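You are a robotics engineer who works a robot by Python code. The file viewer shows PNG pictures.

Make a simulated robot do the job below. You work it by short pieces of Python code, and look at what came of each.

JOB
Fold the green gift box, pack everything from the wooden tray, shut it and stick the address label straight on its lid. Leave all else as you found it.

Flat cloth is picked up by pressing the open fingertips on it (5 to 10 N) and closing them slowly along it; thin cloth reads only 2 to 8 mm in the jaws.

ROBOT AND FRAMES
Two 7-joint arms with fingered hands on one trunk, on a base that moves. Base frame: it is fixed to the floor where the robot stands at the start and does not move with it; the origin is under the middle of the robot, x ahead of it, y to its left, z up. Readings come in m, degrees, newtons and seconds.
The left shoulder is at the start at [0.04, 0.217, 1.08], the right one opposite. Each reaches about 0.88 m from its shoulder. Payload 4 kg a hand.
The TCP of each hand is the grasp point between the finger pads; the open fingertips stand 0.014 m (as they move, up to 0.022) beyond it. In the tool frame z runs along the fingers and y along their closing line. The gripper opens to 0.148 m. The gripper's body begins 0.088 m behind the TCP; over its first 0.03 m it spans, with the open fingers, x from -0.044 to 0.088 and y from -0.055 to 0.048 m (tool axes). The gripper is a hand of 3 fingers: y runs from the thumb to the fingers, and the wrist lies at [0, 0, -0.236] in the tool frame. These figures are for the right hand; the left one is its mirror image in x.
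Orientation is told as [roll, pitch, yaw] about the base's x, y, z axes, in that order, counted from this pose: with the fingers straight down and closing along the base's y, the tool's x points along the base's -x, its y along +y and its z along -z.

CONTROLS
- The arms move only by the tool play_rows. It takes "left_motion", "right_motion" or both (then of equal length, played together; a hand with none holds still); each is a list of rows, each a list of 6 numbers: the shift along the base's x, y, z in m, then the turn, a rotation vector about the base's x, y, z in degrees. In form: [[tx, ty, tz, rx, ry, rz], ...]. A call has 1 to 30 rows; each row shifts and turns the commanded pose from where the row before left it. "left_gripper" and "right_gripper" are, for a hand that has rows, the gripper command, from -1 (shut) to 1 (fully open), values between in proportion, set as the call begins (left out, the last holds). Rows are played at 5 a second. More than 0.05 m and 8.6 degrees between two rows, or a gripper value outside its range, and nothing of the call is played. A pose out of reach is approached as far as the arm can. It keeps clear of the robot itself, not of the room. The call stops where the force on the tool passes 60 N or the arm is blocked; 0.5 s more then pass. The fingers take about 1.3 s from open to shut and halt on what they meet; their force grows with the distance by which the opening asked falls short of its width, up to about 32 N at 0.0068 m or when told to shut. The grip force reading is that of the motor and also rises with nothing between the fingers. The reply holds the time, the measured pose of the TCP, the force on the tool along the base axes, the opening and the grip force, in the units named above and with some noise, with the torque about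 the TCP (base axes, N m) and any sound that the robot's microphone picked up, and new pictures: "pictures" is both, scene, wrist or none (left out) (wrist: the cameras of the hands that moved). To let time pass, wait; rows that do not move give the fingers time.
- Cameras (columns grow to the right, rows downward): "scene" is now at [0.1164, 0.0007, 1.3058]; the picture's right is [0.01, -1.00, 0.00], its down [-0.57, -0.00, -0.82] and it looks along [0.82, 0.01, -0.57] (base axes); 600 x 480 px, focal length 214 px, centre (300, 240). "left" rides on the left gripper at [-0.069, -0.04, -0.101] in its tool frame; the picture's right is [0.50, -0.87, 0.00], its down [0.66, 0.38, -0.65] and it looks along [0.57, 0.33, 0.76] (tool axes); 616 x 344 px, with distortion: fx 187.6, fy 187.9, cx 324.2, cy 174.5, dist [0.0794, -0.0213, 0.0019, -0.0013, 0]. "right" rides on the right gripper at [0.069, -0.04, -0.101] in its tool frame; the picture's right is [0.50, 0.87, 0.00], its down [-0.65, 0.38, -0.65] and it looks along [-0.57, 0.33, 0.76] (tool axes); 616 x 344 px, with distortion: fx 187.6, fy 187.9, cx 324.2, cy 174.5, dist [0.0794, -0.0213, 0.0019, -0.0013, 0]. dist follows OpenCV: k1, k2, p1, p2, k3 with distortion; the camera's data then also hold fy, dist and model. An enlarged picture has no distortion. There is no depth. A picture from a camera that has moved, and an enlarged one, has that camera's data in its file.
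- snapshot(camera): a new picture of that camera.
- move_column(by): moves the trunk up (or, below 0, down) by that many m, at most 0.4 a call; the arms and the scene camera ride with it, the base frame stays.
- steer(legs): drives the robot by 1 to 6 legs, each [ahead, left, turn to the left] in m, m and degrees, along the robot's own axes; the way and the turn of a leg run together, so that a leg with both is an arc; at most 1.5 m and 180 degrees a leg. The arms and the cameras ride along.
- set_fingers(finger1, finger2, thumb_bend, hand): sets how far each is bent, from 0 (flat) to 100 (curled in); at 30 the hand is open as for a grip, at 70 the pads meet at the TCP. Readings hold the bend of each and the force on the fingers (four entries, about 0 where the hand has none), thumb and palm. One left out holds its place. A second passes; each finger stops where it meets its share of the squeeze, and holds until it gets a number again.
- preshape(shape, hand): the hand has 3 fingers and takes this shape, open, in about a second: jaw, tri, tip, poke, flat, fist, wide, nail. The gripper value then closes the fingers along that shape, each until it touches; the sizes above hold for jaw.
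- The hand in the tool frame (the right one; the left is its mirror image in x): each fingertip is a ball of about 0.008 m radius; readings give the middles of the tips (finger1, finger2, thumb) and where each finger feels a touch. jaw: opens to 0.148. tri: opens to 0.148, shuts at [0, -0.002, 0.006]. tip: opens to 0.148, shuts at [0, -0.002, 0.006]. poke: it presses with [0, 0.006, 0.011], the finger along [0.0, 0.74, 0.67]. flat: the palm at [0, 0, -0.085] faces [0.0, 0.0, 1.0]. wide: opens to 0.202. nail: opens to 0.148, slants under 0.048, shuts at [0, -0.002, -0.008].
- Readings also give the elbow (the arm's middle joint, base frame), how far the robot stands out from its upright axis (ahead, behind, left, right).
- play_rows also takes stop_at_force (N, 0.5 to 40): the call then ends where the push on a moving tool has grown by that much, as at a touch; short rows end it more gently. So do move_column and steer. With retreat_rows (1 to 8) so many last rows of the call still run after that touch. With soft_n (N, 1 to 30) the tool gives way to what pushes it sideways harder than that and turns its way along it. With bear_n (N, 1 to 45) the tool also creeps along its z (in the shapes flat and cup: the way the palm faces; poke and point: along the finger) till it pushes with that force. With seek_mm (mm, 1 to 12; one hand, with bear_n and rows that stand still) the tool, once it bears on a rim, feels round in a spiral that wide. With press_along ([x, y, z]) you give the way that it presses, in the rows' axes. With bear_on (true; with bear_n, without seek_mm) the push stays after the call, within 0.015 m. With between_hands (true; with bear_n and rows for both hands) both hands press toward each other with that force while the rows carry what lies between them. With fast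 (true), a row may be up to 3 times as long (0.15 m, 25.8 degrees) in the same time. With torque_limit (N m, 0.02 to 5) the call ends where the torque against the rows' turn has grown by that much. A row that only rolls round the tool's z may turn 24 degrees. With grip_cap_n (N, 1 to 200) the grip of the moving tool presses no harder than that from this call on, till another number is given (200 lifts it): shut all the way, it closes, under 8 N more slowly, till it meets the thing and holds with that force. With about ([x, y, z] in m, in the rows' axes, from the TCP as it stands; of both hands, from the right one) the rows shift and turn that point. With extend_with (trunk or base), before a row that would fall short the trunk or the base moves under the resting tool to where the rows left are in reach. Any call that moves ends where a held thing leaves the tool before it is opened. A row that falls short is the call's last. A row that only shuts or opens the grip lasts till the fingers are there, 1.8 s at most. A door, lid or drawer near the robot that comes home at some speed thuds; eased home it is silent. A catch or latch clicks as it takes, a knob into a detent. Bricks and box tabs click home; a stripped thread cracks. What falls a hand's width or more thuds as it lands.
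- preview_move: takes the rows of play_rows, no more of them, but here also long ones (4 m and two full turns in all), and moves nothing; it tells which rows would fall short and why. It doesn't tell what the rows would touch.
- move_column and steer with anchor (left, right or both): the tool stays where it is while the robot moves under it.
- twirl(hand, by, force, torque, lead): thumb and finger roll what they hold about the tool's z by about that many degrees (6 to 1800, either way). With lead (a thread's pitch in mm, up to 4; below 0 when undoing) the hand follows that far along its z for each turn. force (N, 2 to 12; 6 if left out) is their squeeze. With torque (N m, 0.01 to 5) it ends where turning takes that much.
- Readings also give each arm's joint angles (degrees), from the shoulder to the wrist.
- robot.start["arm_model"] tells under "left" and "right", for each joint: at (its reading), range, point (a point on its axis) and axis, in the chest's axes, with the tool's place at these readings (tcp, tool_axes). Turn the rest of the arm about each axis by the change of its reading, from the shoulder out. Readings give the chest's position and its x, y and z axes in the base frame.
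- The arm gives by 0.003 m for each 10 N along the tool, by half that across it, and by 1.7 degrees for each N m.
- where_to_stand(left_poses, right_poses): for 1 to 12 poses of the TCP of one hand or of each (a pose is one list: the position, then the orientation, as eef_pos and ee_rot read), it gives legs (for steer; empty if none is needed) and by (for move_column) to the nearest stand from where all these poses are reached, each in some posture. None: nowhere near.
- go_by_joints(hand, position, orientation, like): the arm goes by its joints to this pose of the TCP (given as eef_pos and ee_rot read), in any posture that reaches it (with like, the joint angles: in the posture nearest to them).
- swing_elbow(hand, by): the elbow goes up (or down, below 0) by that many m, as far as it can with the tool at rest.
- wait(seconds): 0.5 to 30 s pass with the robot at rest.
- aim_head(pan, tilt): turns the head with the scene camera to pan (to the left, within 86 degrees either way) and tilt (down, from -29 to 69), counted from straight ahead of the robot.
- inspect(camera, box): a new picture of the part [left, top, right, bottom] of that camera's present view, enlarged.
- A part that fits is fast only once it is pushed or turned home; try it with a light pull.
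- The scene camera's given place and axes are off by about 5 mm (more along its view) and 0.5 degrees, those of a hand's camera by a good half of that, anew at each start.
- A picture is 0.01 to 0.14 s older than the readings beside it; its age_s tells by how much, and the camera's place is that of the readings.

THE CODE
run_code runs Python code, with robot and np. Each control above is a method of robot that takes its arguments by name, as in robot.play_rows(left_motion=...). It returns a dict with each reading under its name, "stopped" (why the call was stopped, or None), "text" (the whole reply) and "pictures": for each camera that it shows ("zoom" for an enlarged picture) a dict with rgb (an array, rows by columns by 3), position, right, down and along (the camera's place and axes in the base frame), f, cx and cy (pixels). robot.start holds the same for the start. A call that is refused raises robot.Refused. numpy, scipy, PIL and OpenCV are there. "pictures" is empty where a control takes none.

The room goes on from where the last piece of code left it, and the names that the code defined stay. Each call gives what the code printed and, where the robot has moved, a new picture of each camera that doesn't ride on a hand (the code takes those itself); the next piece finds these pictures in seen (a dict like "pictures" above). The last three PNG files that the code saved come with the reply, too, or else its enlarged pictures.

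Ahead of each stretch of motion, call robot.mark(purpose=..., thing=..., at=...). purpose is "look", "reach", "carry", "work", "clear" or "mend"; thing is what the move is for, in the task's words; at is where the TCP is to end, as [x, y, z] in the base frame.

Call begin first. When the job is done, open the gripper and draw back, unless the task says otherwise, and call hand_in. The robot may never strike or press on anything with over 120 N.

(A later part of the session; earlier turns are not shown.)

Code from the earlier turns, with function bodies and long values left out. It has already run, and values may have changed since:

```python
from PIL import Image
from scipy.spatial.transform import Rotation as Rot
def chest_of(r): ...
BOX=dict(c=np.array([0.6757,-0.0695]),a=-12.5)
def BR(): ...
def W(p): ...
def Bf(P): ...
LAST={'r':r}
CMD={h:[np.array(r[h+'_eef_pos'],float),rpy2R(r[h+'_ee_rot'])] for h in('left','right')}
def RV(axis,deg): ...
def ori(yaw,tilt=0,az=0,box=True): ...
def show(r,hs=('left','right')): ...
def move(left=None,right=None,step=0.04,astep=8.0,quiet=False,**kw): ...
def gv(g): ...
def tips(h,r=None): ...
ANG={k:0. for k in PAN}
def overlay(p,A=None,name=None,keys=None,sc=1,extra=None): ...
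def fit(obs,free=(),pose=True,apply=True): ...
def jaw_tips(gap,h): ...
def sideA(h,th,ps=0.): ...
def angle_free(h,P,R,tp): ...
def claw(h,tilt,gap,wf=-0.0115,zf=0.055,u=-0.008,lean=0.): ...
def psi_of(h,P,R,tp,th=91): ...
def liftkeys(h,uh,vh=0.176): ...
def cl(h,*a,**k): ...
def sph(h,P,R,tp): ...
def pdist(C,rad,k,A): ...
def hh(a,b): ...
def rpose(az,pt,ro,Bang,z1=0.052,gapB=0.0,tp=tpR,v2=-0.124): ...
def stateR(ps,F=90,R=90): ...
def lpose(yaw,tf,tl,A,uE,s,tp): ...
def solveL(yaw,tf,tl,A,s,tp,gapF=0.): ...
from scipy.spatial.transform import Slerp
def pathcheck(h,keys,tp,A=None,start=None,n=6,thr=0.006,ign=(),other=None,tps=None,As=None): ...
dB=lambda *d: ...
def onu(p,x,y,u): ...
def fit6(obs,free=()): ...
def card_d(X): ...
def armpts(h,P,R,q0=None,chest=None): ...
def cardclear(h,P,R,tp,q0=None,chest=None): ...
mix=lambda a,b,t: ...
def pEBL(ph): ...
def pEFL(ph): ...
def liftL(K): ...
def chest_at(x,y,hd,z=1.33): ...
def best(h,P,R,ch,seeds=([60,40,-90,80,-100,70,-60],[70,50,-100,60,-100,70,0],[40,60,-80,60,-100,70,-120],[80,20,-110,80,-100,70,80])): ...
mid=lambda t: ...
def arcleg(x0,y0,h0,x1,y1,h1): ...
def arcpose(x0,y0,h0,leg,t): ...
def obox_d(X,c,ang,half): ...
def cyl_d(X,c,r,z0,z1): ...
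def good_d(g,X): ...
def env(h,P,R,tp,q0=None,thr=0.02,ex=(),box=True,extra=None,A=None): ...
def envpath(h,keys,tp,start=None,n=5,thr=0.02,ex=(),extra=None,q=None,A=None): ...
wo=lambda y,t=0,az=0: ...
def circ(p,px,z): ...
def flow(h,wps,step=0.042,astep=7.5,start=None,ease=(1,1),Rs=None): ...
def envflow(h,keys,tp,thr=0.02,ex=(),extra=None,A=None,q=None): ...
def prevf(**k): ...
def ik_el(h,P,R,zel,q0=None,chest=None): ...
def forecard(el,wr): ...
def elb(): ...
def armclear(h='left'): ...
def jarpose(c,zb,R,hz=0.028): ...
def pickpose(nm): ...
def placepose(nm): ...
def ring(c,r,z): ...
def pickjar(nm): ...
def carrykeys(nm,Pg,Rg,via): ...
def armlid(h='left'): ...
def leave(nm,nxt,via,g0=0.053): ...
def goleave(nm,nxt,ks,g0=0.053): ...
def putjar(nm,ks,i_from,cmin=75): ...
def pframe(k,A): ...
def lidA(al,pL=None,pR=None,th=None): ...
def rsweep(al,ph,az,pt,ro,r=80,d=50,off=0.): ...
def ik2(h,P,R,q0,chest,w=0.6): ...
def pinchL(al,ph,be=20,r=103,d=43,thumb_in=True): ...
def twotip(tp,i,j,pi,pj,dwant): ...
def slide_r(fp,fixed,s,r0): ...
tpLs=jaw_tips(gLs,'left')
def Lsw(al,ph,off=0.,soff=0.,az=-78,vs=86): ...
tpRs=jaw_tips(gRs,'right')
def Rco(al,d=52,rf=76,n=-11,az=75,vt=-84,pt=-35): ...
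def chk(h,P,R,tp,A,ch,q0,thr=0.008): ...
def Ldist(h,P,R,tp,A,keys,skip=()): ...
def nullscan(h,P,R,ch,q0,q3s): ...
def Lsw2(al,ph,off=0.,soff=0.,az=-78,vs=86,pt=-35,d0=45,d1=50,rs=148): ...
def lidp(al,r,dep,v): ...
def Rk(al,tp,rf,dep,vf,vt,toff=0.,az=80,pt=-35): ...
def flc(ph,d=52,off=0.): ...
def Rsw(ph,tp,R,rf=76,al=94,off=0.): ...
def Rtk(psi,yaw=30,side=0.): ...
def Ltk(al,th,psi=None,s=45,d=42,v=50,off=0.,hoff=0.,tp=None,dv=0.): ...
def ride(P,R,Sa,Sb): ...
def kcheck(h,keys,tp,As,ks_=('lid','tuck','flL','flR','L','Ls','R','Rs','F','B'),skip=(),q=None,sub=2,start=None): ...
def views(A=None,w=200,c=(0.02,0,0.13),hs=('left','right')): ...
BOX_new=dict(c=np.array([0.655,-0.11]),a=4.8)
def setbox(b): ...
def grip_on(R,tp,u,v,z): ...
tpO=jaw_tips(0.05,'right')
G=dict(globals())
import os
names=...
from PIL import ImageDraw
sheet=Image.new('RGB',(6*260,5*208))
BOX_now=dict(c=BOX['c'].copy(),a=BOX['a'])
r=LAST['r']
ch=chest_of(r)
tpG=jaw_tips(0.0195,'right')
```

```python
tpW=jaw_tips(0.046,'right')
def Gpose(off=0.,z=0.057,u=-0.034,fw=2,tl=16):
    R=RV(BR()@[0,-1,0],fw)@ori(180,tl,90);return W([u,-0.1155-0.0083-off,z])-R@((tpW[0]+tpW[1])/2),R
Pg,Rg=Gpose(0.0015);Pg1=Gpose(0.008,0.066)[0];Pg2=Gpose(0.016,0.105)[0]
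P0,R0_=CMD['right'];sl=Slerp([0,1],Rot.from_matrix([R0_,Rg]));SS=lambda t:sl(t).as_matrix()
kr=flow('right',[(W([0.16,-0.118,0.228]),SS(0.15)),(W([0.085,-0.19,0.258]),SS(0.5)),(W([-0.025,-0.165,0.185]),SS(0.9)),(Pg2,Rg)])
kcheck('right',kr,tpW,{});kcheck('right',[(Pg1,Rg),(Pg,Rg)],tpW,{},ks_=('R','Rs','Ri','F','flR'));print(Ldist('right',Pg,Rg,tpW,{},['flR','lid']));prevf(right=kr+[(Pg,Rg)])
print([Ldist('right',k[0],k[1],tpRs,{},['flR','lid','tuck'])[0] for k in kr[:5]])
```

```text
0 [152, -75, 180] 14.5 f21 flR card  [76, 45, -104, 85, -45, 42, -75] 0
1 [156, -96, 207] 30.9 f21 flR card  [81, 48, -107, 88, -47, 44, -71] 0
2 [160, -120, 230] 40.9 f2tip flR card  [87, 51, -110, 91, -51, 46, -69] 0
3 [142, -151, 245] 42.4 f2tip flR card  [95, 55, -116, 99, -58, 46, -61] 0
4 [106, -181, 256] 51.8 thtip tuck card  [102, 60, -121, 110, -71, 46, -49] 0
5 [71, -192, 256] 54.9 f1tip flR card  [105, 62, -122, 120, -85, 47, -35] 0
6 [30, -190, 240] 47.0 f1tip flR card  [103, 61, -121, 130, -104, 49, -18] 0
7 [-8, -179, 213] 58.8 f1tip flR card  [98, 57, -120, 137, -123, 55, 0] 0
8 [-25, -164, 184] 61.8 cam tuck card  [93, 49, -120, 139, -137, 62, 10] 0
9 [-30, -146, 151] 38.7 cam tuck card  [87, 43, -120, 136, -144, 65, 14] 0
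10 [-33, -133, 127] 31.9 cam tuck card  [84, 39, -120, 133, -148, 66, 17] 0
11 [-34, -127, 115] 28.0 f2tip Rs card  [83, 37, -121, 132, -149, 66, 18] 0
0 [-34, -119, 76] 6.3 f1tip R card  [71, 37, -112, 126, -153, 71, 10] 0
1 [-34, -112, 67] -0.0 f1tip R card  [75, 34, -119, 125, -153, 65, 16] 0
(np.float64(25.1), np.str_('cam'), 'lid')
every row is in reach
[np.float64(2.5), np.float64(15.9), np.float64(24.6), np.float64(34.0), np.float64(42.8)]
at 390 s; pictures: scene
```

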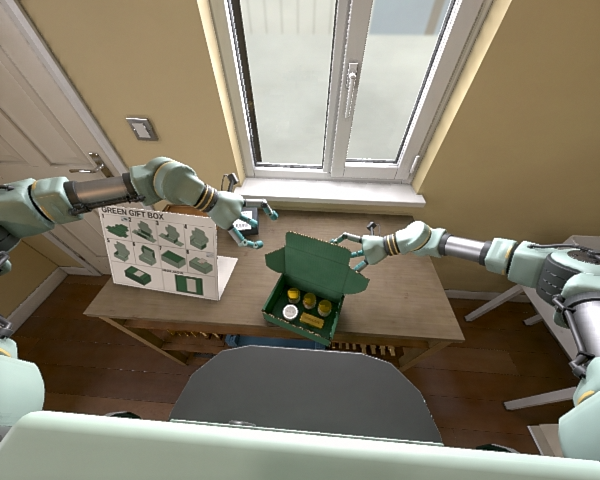

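```python
robot.mark(purpose='mend',thing='gift box that slid',at=[float(x) for x in Pg])
r=move(right=kr,right_gripper=gv(0.046))
print(r['right_fingertips'],r['right_bend']);print((Bf(tips('right'))*1000).round())
KS=['F','B','lid','tuck','flL','flR','Ls','Rs','R']
z1,pr=views(hs=('right',))
```

```text
t 393.2 stopped: None
  > right joints allow a turn about the tool's z of: [200.0, -220.0]
right box mm [ -33.6 -125.5  115.9] W [ 0.5159 -0.1777  0.9359] err [1.  0.9 0.9] rot [-16.2, 2.0, 166.3] F(box) [-0.5 -0.4  0.5] gap 0.0453 gf 0.1 ff [0.0, 0.0, 0.0, 0.1, 0.1, 0.0]
   q [85.6, 35.2, -124.9, 132.4, -150.3, 63.5, 22.5] elbow [0.5438, -0.4851, 1.2898]
[[0.0277, 0.0143, 0.0061], [-0.0263, 0.0156, 0.006], [0.0003, -0.0315, 0.0062]] [58.0, 58.0, 58.0]
[[  -6. -138.  107.]
 [ -60. -139.  105.]
 [ -33.  -93.  119.]]
at 393 s; pictures: scene, z.png, r.png
```

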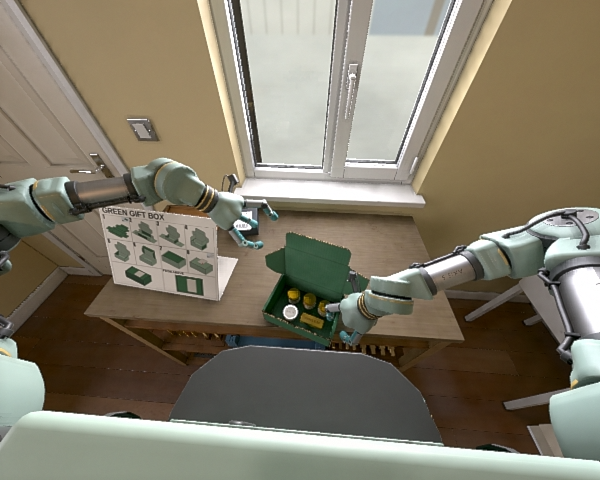

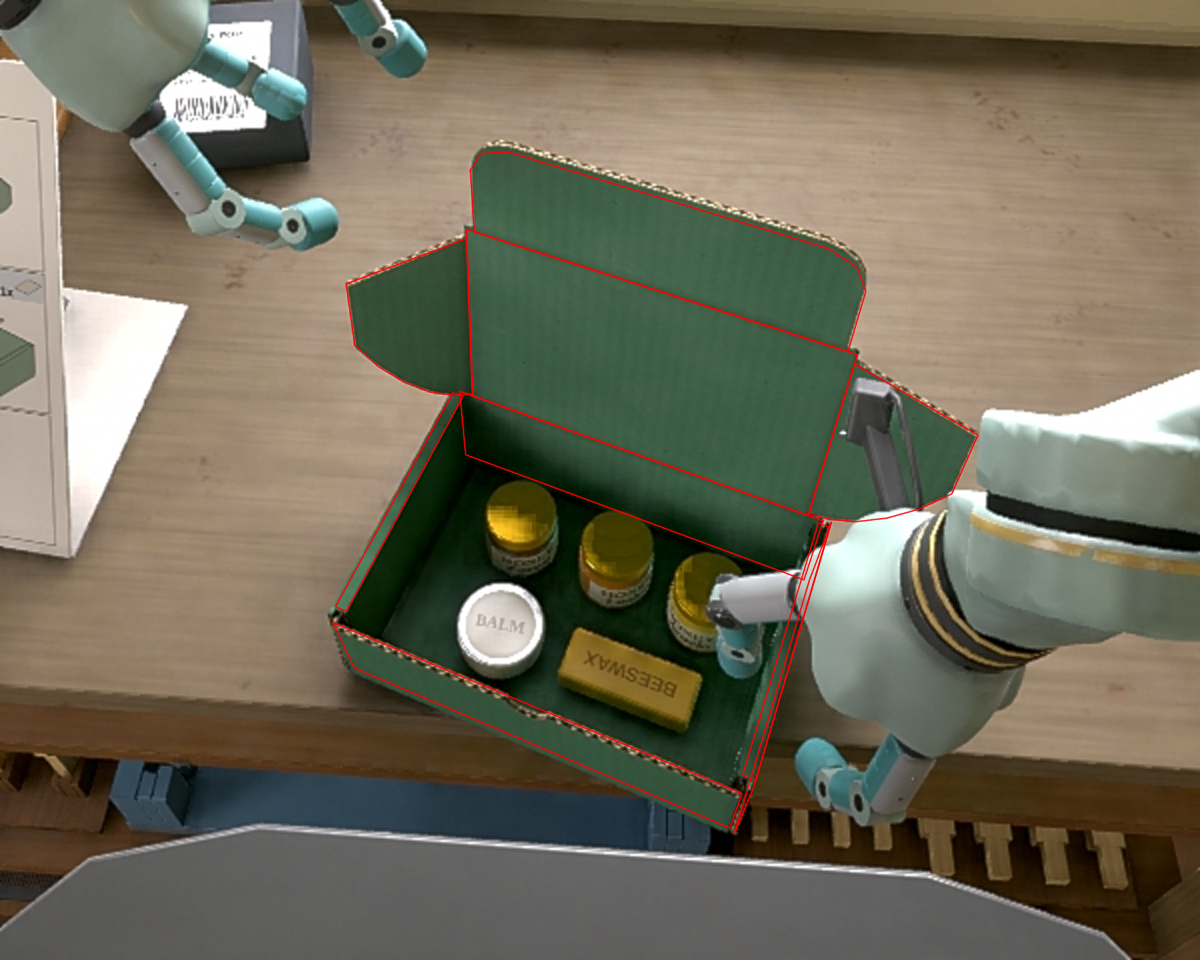

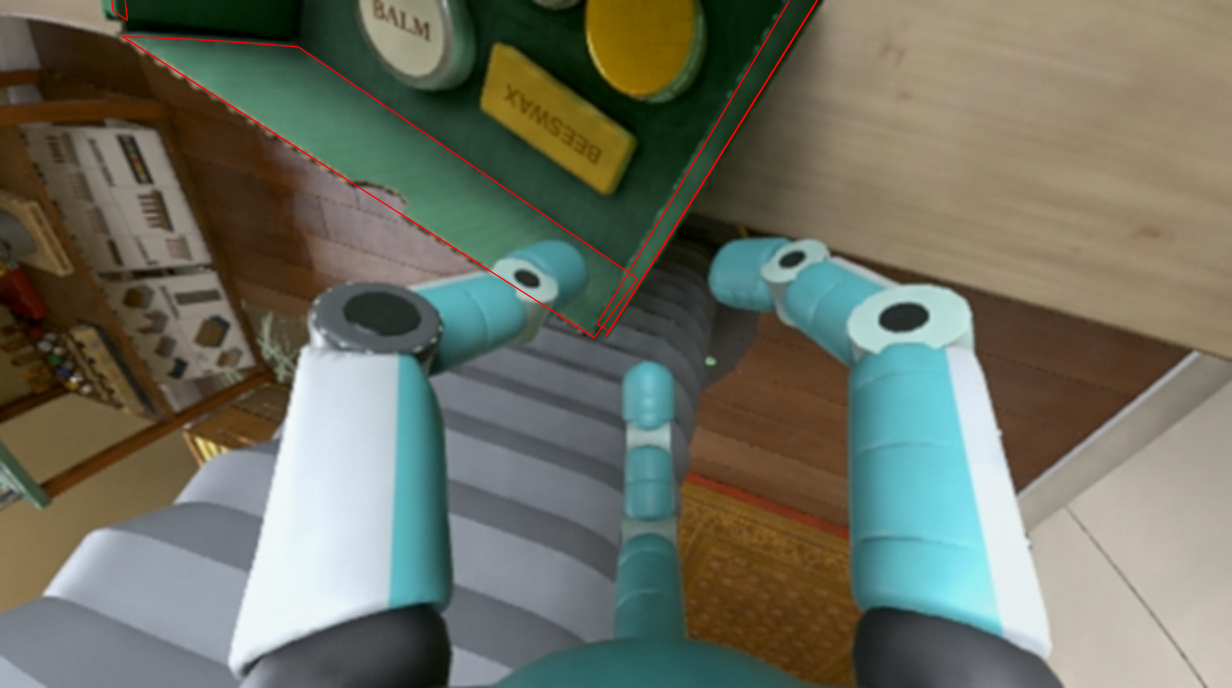

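```python
r=move(right=flow('right',[(Pg1,Rg),(Pg,Rg)],step=0.015))
r=robot.set_fingers(thumb_bend=80,hand='right');LAST['r']=r;show(r,['right']);print(r['right_bend'],(Bf(tips('right'))*1000).round(1))
z1,pr=views(hs=('right',))
```

```text
t 395.0 stopped: None
  > right joints allow a turn about the tool's z of: [190.0, -220.0]
right box mm [ -33.9 -113.4   65.3] W [ 0.5184 -0.1659  0.8853] err [ 0.1 -1.4 -1.7] rot [-16.2, 2.1, 166.2] F(box) [ 0.2 -0.3  0.5] gap 0.0453 gf 0.0 ff [0.0, 0.1, 0.0, 0.0, 0.0, 0.0]
   q [78.1, 32.4, -124.6, 124.9, -154.5, 61.4, 22.5] elbow [0.5444, -0.4665, 1.2485]
t 396.4 stopped: None
right box mm [ -34.1 -110.9   66.5] W [ 0.5188 -0.1634  0.8865] err [ 0.5  1.1 -0.5] rot [-16.2, 2.1, 166.2] F(box) [0.5 2.7 2.3] gap 0.0207 gf 4.9 ff [1.3, 2.2, 0.0, 0.0, 6.4, 0.0]
   q [78.2, 32.3, -124.5, 124.8, -154.3, 61.4, 22.5] elbow [0.547, -0.4636, 1.2505]
[57.0, 57.0, 69.0] [[  -6.7 -125.6   56.7]
 [ -60.1 -125.4   55.5]
 [ -34.2 -102.7   64.6]]
at 396 s; pictures: scene, z.png, r.png
```

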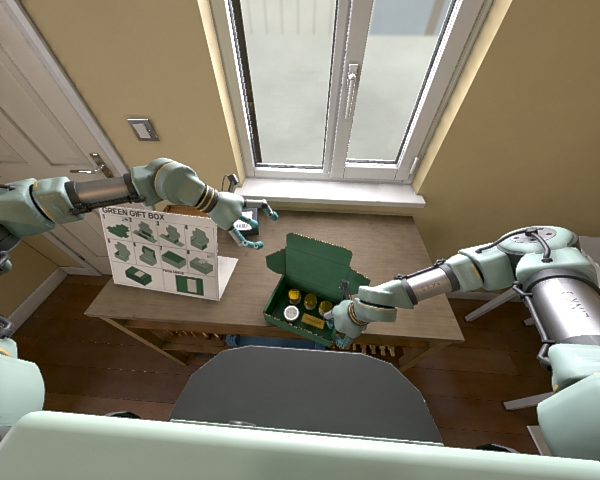

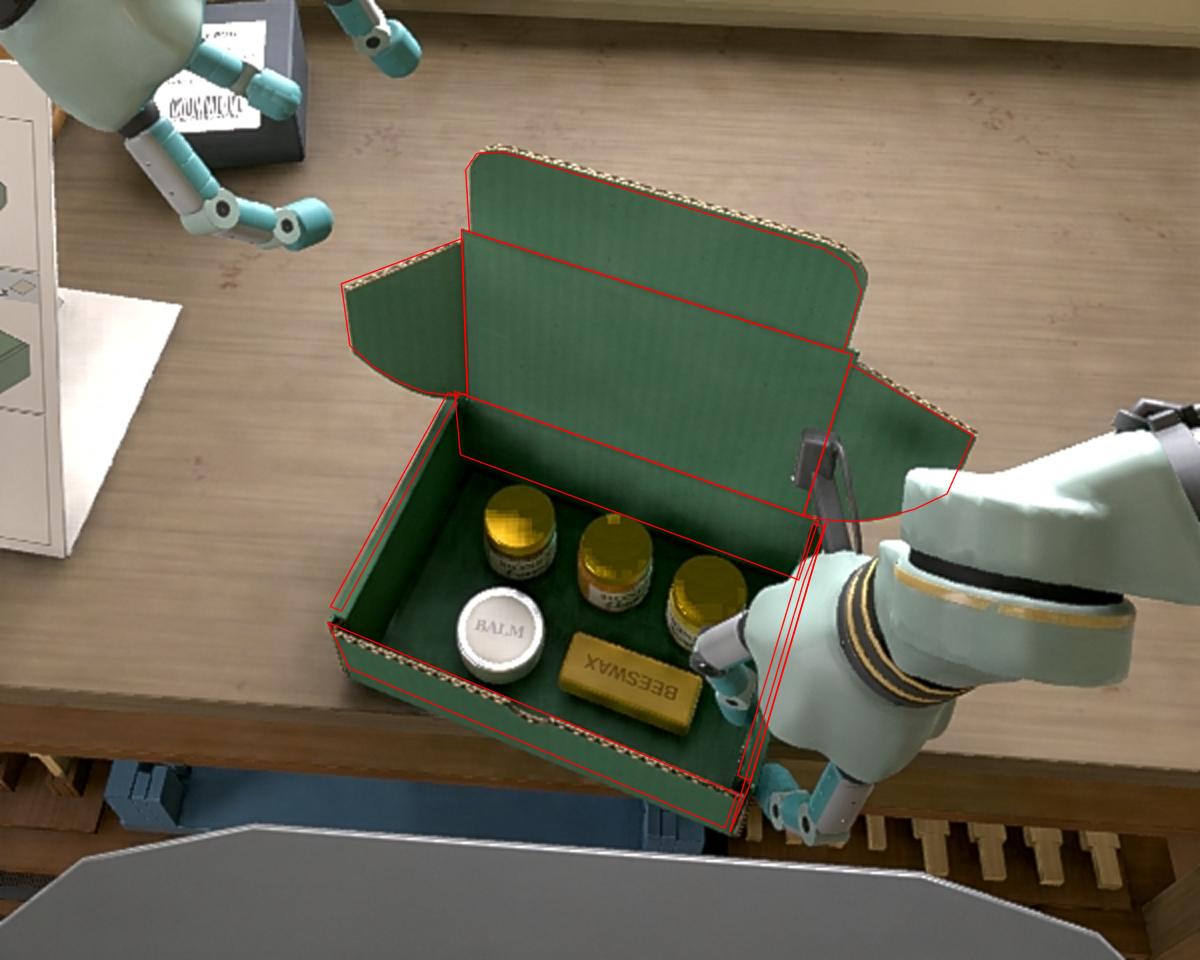

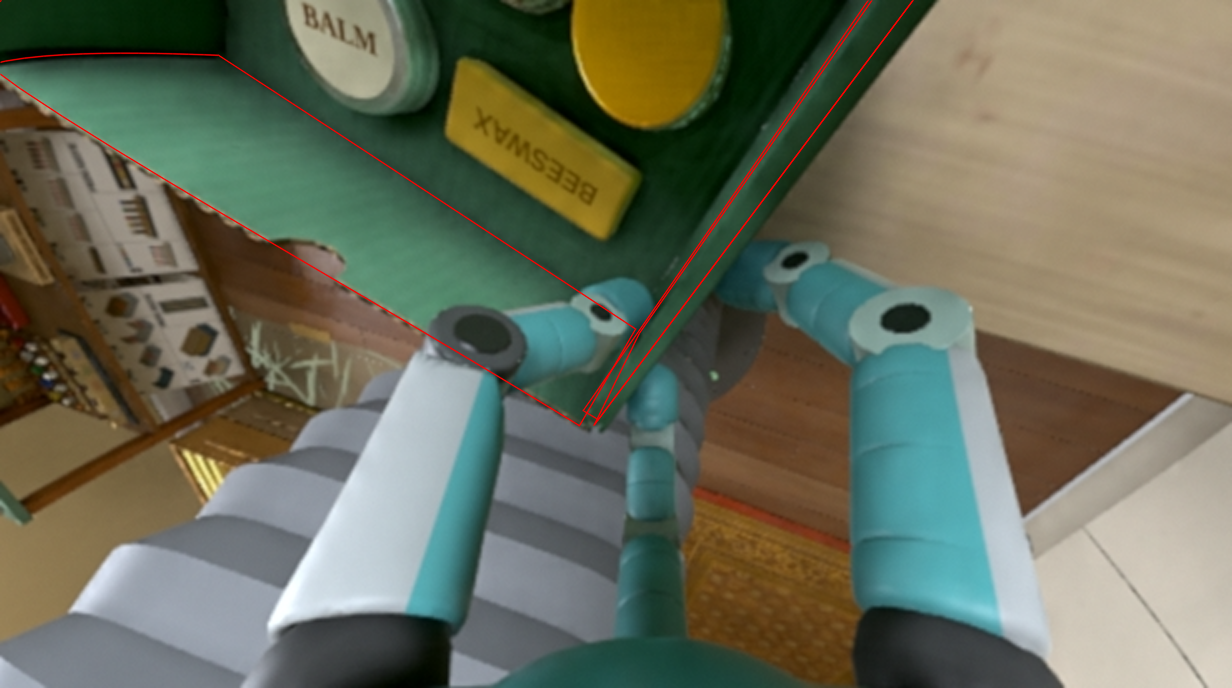

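```python
def boxpath(h,b0,b1,ts,dz=0.):
    setbox(b0);Pb=Bf(CMD[h][0]);Rb=BR().T@CMD[h][1];ks=[]
    for t in ts:
        setbox(dict(c=np.array(b0['c'])*(1-t)+np.array(b1['c'])*t,a=b0['a']*(1-t)+b1['a']*t));ks.append((W(Pb)+[0,0,dz*min(1,t*20+0.5)],BR()@Rb,1))
    setbox(b0);return ks
ts=np.sin(np.linspace(0,np.pi/2,13)[1:])**2
kr=boxpath('right',BOX_now,BOX_new,ts,0.0015)
for t in (0.25,0.5,0.75,1):
    setbox(dict(c=np.array(BOX_now['c'])*(1-t)+np.array(BOX_new['c'])*t,a=BOX_now['a']*(1-t)+BOX_new['a']*t));print(Ldist('left',*CMD['left'],tpLs,{},['lid','tuck','flL']))
setbox(BOX_now);prevf(right=kr)
robot.mark(purpose='mend',thing='gift box that slid',at=[float(x) for x in kr[-1][0]])
r=move(right=kr,grip_cap_n=28,stop_at_force=10);print(r['right_bend'])
setbox(BOX_new);z1,pl,pr=views()
```

```text
(np.float64(55.6), np.str_('thtip'), 'tuck')
(np.float64(60.7), np.str_('thtip'), 'tuck')
(np.float64(68.0), np.str_('thtip'), 'tuck')
(np.float64(76.7), np.str_('thtip'), 'tuck')
every row is in reach
t 402.1 stopped: None
  > right joints allow a turn about the tool's z of: [250.0, -140.0]
right box mm [  88.7 -142.5   67.6] W [ 0.6308 -0.223   0.8876] err [ 0.7  1.5 -0.9] rot [-15.9, 1.9, -175.6] F(box) [-1.  -0.4 -1.8] gap 0.0194 gf 6.6 ff [0.7, 5.3, 0.1, 0.1, 6.6, 0.1]
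   q [85.7, 36.7, -126.9, 101.5, -109.3, 42.8, -34.3] elbow [0.5411, -0.4911, 1.2921]
[57.0, 56.0, 70.0]
at 402 s; pictures: scene, z.png, l.png, r.png
```

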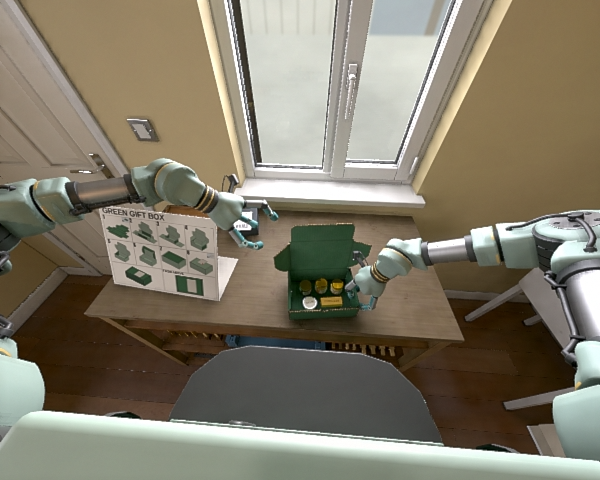

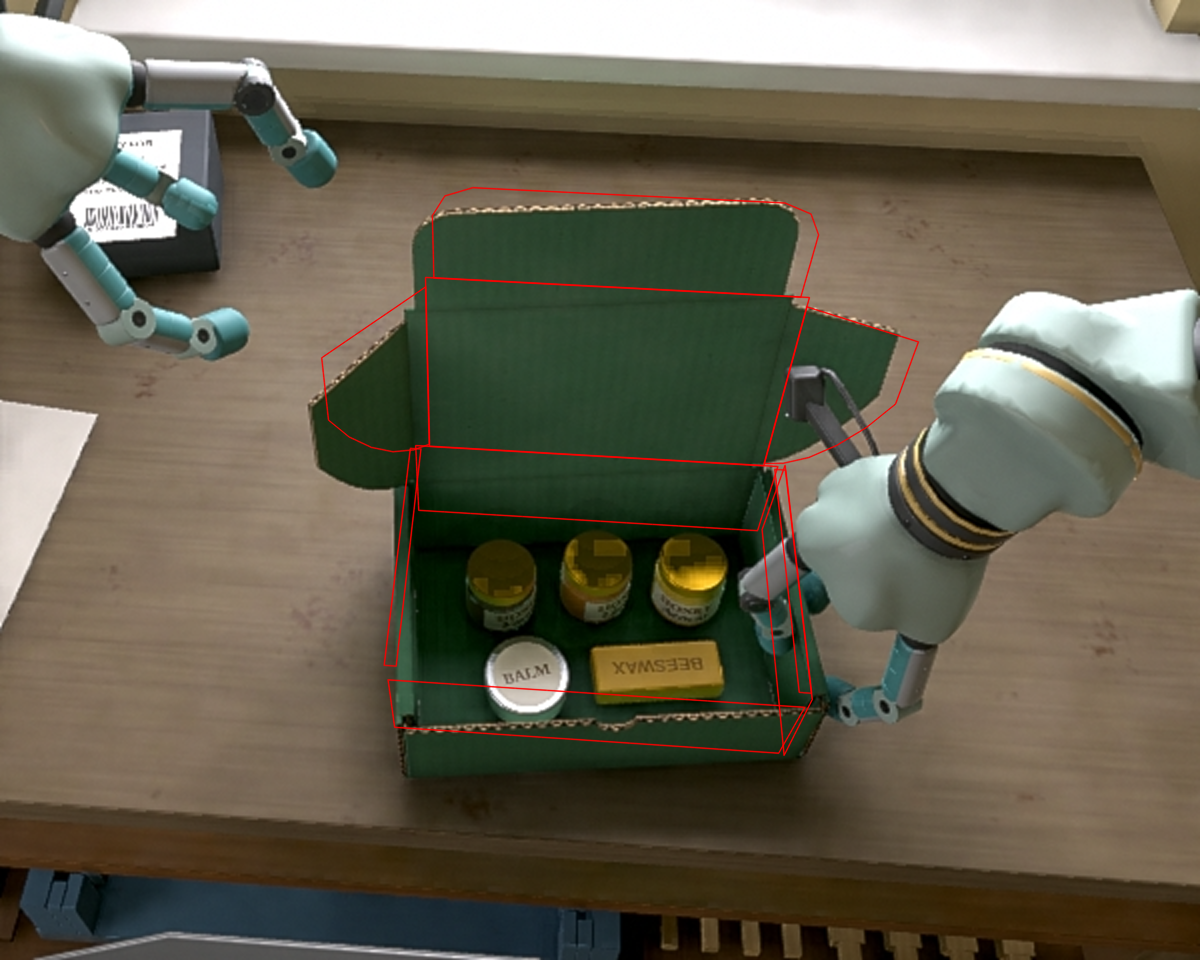

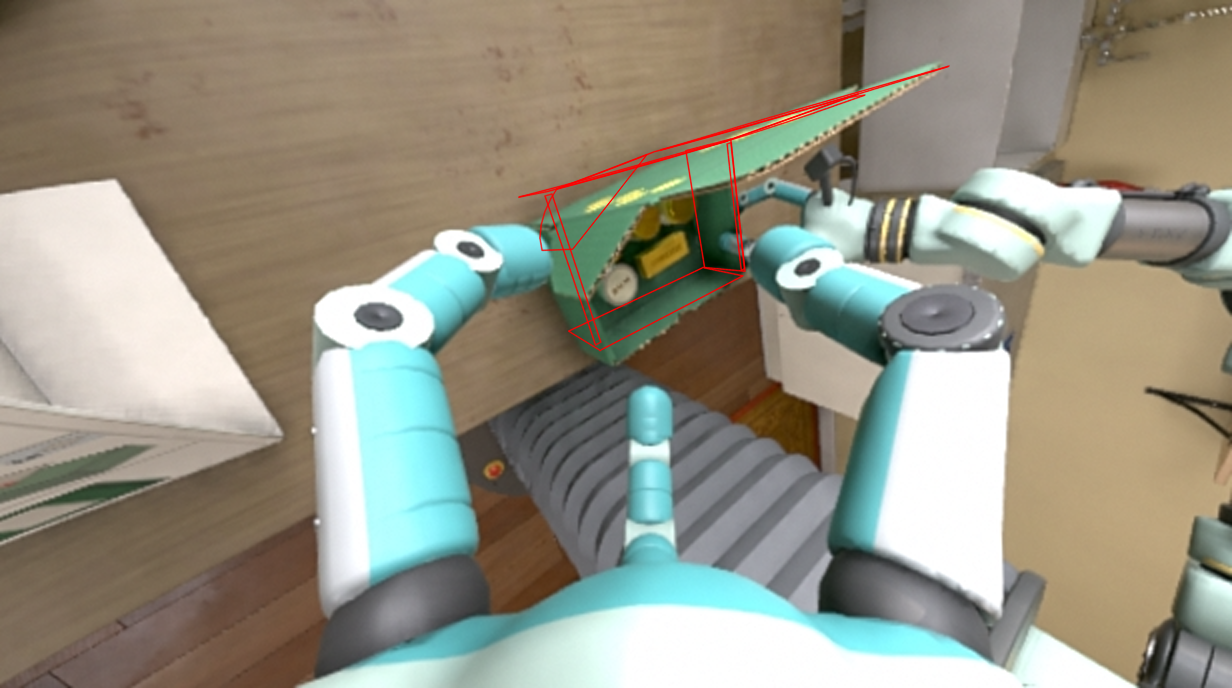

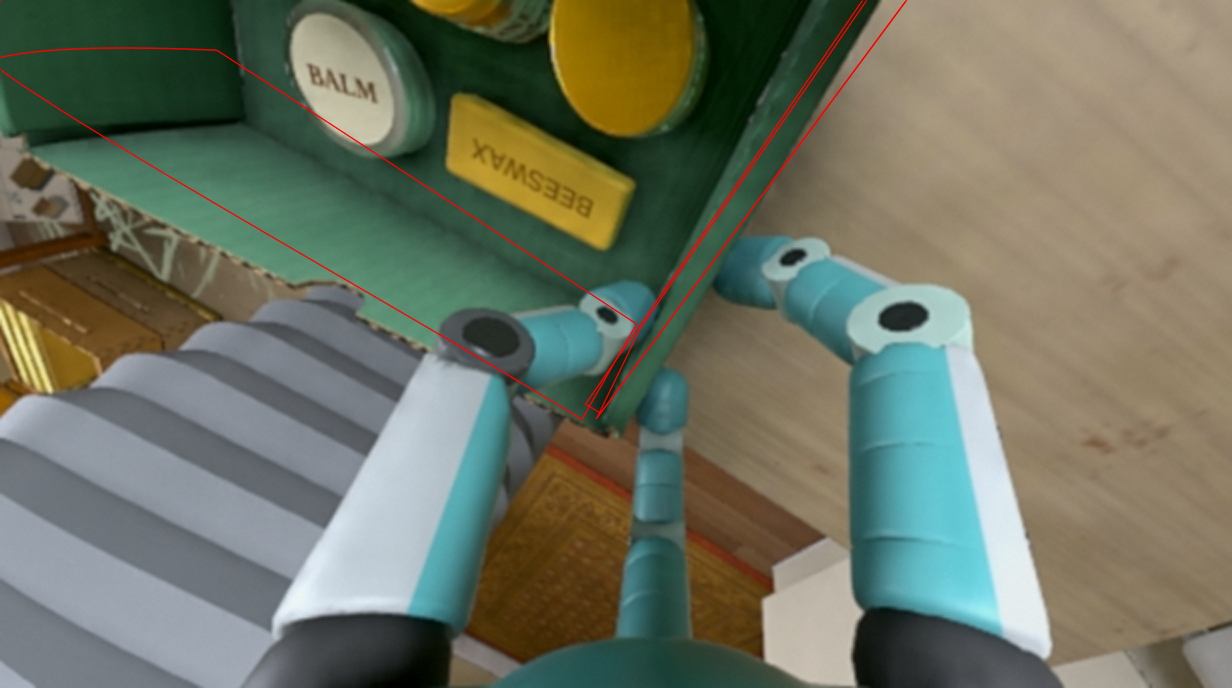

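```python
r=robot.set_fingers(thumb_bend=85,hand='right');LAST['r']=r;show(r,['right']);print(r['right_bend'],r['right_fingertips'])
z1,pl,pr=views()
```

```text
t 403.7 stopped: None
right box mm [ -33.5 -110.8   67.4] W [ 0.6309 -0.2232  0.8874] err [ 0.8  1.3 -1.1] rot [-15.8, 1.8, -175.5] F(box) [-0.2  0.4 -1.4] gap 0.0194 gf 12.1 ff [5.0, 7.3, 0.0, 0.0, 12.5, 0.0]
   q [85.7, 36.7, -126.9, 101.5, -109.2, 42.9, -34.4] elbow [0.5422, -0.4905, 1.2932]
[57.0, 56.0, 71.0] [[0.0272, 0.0183, 0.0056], [-0.0262, 0.0225, 0.0067], [0.0001, -0.0026, 0.0015]]
at 404 s; pictures: scene, z.png, l.png, r.png
```

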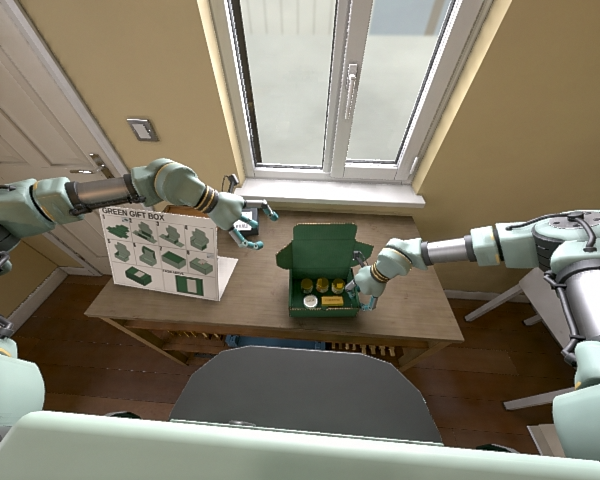

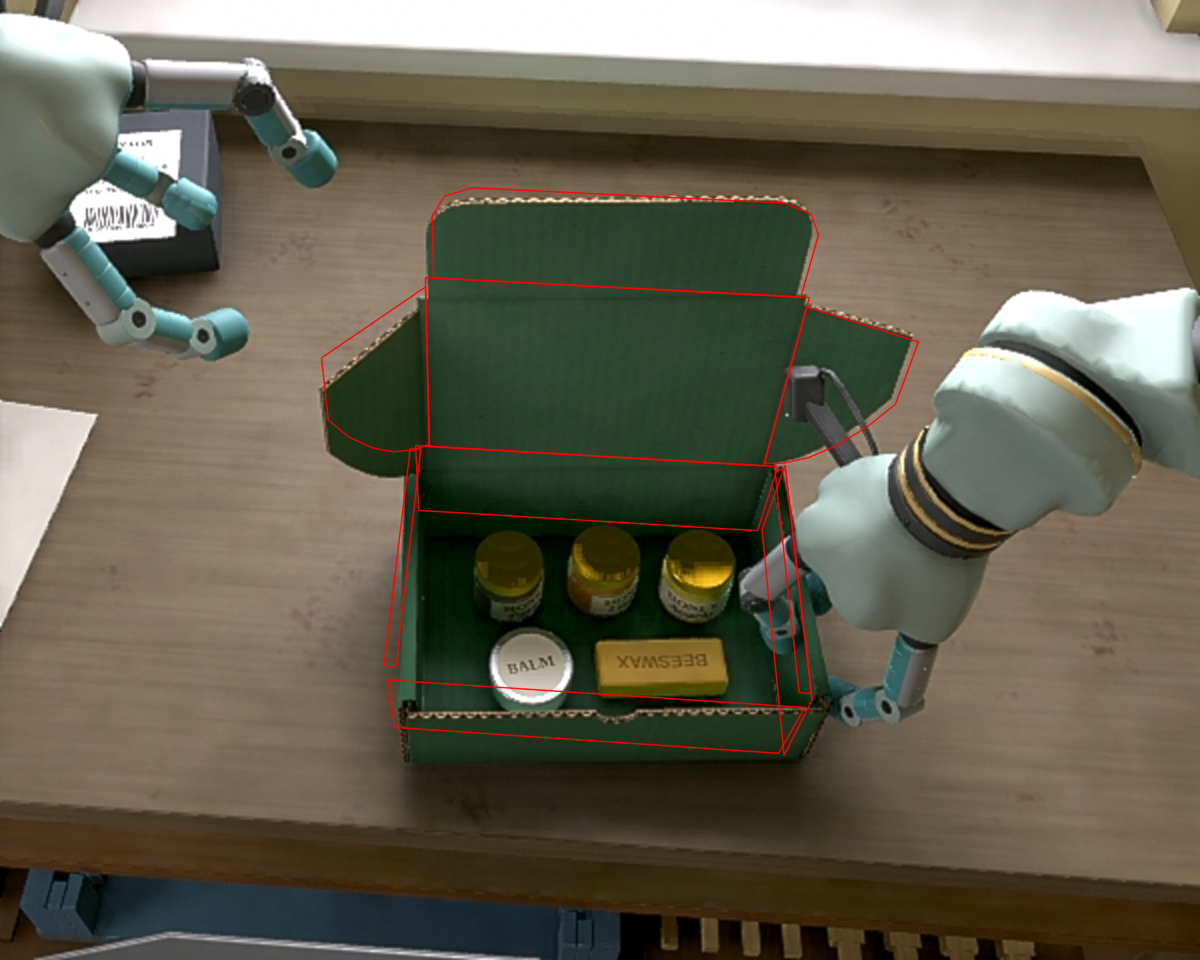

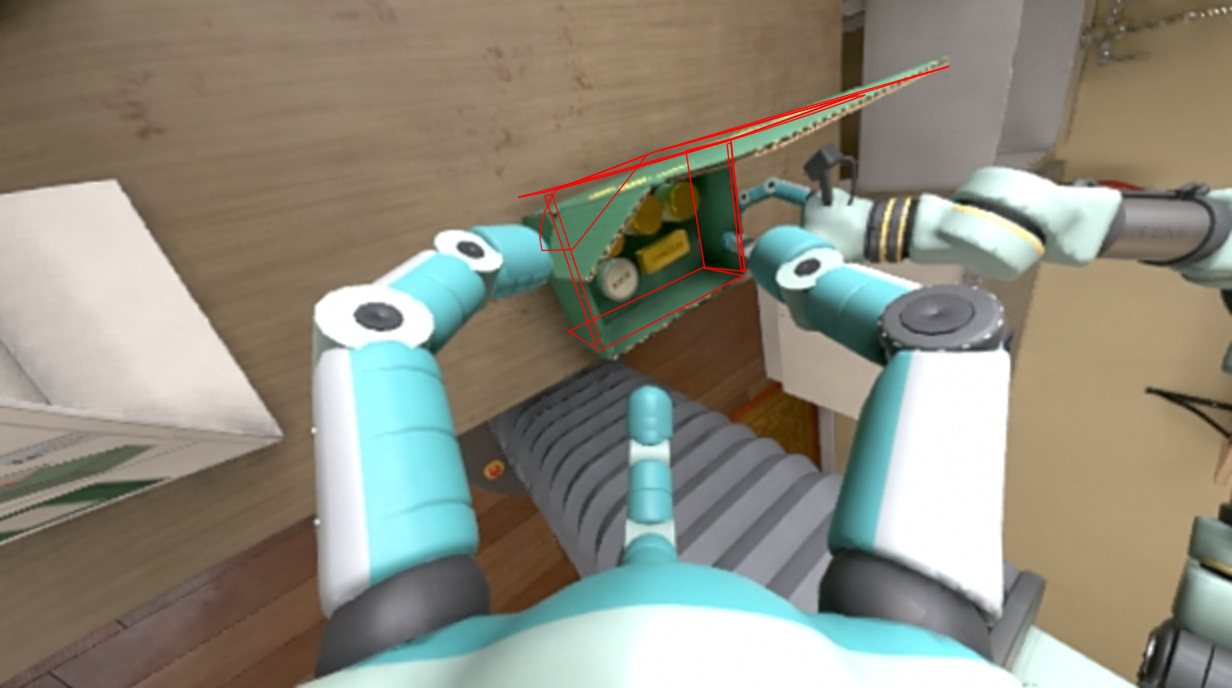

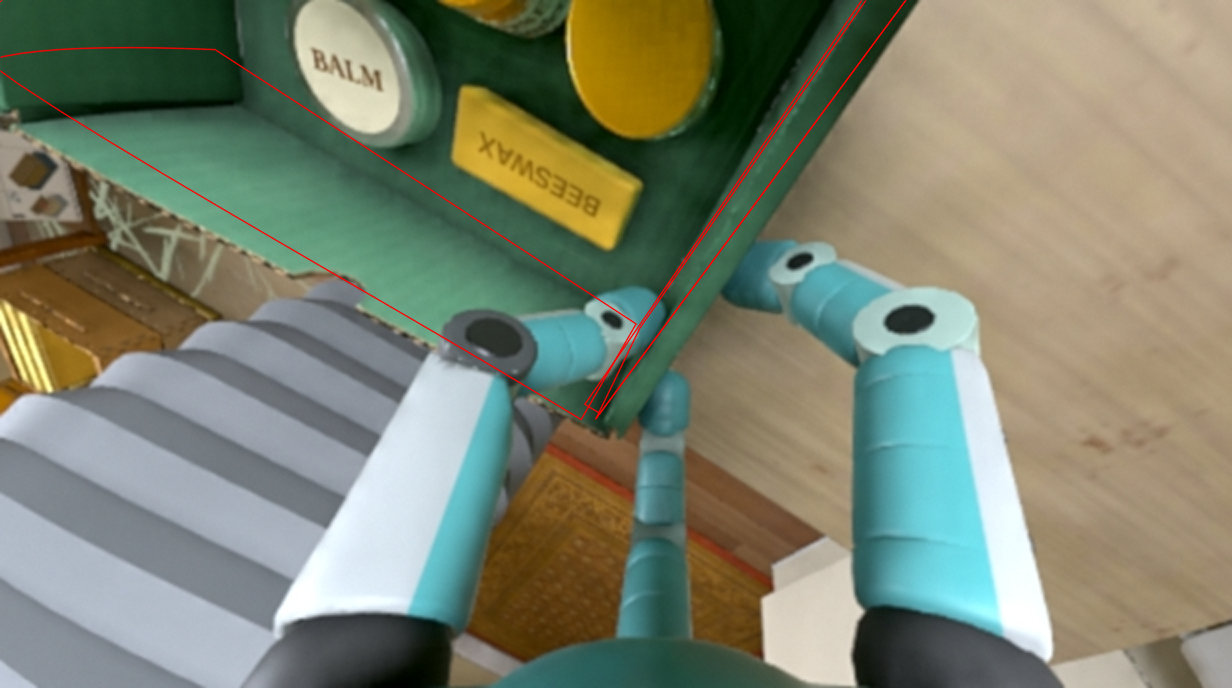

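```python
obs=[(z1,'F',(-147,110.5),(406,713),2),(z1,'F',(-147,-110.5),(824,708),2),(z1,'lid',(290,102),(419,297),2),(z1,'lid',(290,-102),(806,297),2),
(z1,'flR',(261.5,-166),(914,337),2),(z1,'flL',(261.5,166),(323,391),2),(z1,'flL',(210,166),(329,451),2),(z1,'tuck',(356.5,77),(465,201),2),
(pl,'flL',(261.5,166),(588,281),2),(pl,'F',(-147,110.5),(610,358),2),(pr,'F',(-147,110.5),(20,121),2),(pr,'F',(-147,-110.5),(606,430),2)]
fit(obs,free=('lid','flL','flR','tuck','F'))
overlay(z1,None,'z.png',KS,sc=2)
def Lfold(ph,al=94.,d=44,off=0.,soff=4.):
    if ph<=80:
        return Lsw2(al,ph,off=off,soff=soff,d0=d,d1=d,az=-76,pt=-42)[:2]
    P8,R8,A8,r8=Lsw2(94,80,soff=soff,d0=d,d1=d,az=-76,pt=-42);dep,v=flc(ph,d,off)
    return W(lidp(al,r8-np.interp(ph,[80,130],[0,4]),dep,v))-R8@tpLs[0],R8
Pp,Rp=Lfold(12,soff=9)
kl0=flow('left',[(Pp-Rp[:,2]*0.05+[0,0,0.012],Rp),(Pp,Rp)],step=0.03)
kcheck('left',kl0,tpLs,{})
phs=[22,33,45,57,69,80,91,102,112,120,126,130];als=np.interp(phs,[95,130],[94,101])
kl1=[(*Lfold(ph,al,soff=np.interp(ph,[12,40],[9,4])),1) for ph,al in zip(phs,als)]
As=[lidA(al,max(ph,34)) for ph,al in zip(phs,als)]
kcheck('left',kl1,tpLs,As,skip=('f1tip','f13'));prevf(left=kl0+kl1)
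print(min(hh(sph('left',a[0],a[1],tpLs),sph('right',*CMD['right'],tpW)) for a in kl1))
```

```text
pose [ 0.6558 -0.1137] 9.23 {'lid': 0.1, 'flL': 38.4, 'flR': 3.9, 'tuck': -3.9, 'F': 78.8} res mm [1.2 0.4 0.8 0.7 0.6 0.4 1.4 0.7 0.2 2.1 0.7 0.3]
0 [43, 179, 290] 59.1 thtip tuck card 99 [89, 53, -98, 108, -93, 49, -31] 0
1 [42, 167, 269] 40.6 thtip tuck card 103 [87, 51, -98, 109, -96, 46, -25] 0
2 [41, 152, 244] 20.5 thtip tuck card 111 [84, 49, -99, 108, -100, 42, -19] 0
3 [45, 137, 220] 7.8 thtip tuck card 115 [81, 46, -100, 106, -103, 40, -17] 0
4 [49, 126, 204] 1.8 thtip tuck card 118 [79, 44, -100, 103, -104, 39, -16] 0
5 [51, 121, 197] -1.1 thtip tuck card 120 [79, 43, -100, 102, -104, 38, -16] 0
0 [48, 119, 197] 7.4 thtip tuck card 122 [77, 43, -98, 102, -104, 40, -10] 0
1 [45, 116, 198] 4.2 f12 flL card 123 [76, 43, -96, 102, -103, 40, -4] 0
2 [41, 112, 199] 4.2 thtip tuck card 115 [75, 43, -95, 102, -102, 39, 2] 0
3 [38, 108, 200] 4.2 thtip tuck card 110 [72, 44, -93, 103, -101, 37, 8] 0
4 [35, 103, 200] 4.2 thtip tuck card 107 [68, 45, -91, 104, -101, 32, 14] 0
5 [33, 98, 200] 4.2 thtip tuck card 105 [64, 46, -88, 105, -104, 27, 21] 0
6 [31, 89, 199] 6.9 thtip tuck card 114 [64, 45, -88, 106, -107, 28, 24] 0
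7 [32, 81, 199] 9.5 thtip tuck card 122 [64, 44, -88, 105, -109, 28, 26] 0
8 [35, 73, 199] 11.4 thtip tuck card 130 [64, 42, -88, 104, -110, 28, 27] 0
9 [39, 67, 199] 12.0 thtip tuck card 134 [64, 41, -88, 104, -110, 29, 27] 0
10 [42, 62, 199] 11.8 thtip tuck card 134 [65, 40, -88, 103, -110, 29, 27] 0
11 [44, 60, 199] 11.5 thtip tuck card 133 [65, 40, -88, 102, -110, 29, 27] 0
every row is in reach
(110, 'f2tip', 'cam')
at 404 s; pictures: scene, z.png
```

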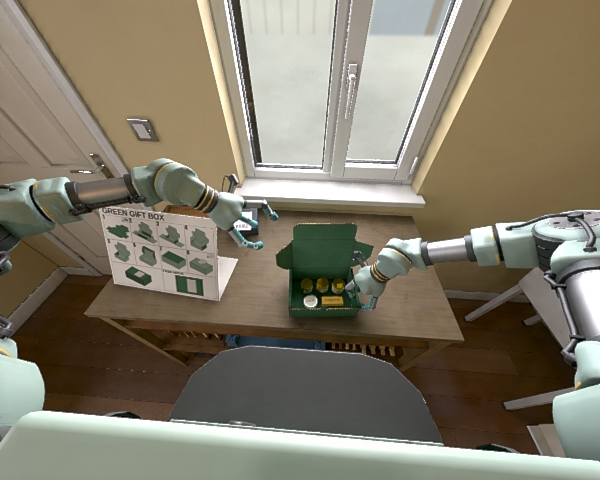

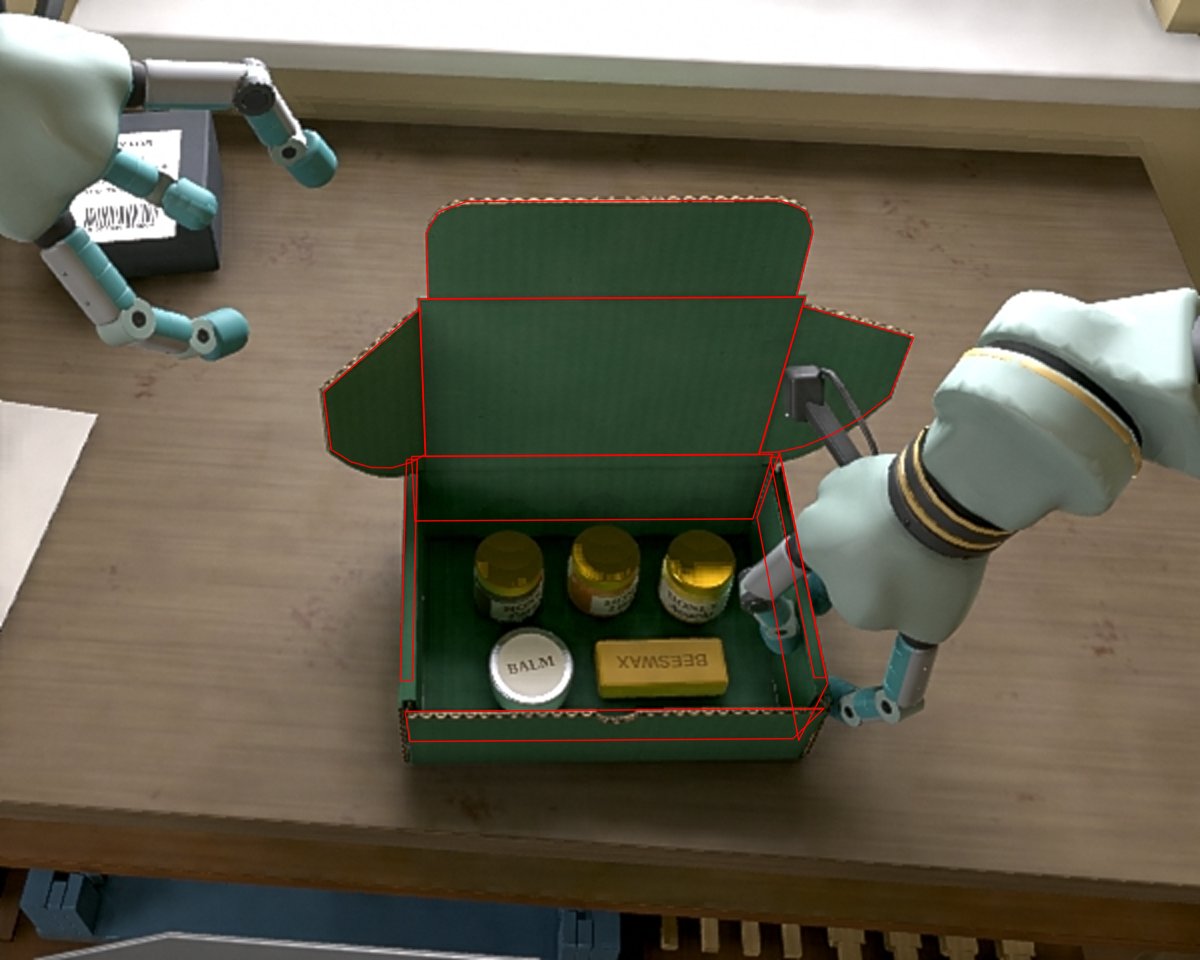

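```python
ANG.update(F=85.6,tuck=1.0,flR=0.5)
obs+=[(z1,'L',(-75,113.5),(407,758),2),(z1,'Ls',(-71.5,186.5),(401,700),2),(z1,'Ls',(71.5,186.5),(405,476),2)]
fit(obs,free=('lid','flL'))
overlay(z1,None,'z.png',KS,sc=2);overlay(pl,None,'l.png',KS,sc=2)
```

```text
pose [ 0.6467 -0.1155] 9.21 {'lid': -3.8, 'flL': 37.0} res mm [1.  0.4 0.8 0.5 1.6 1.1 0.5 1.3 0.7 3.4 1.9 1.4 1.5 1.9 2.6]
at 404 s; pictures: z.png, l.png
```

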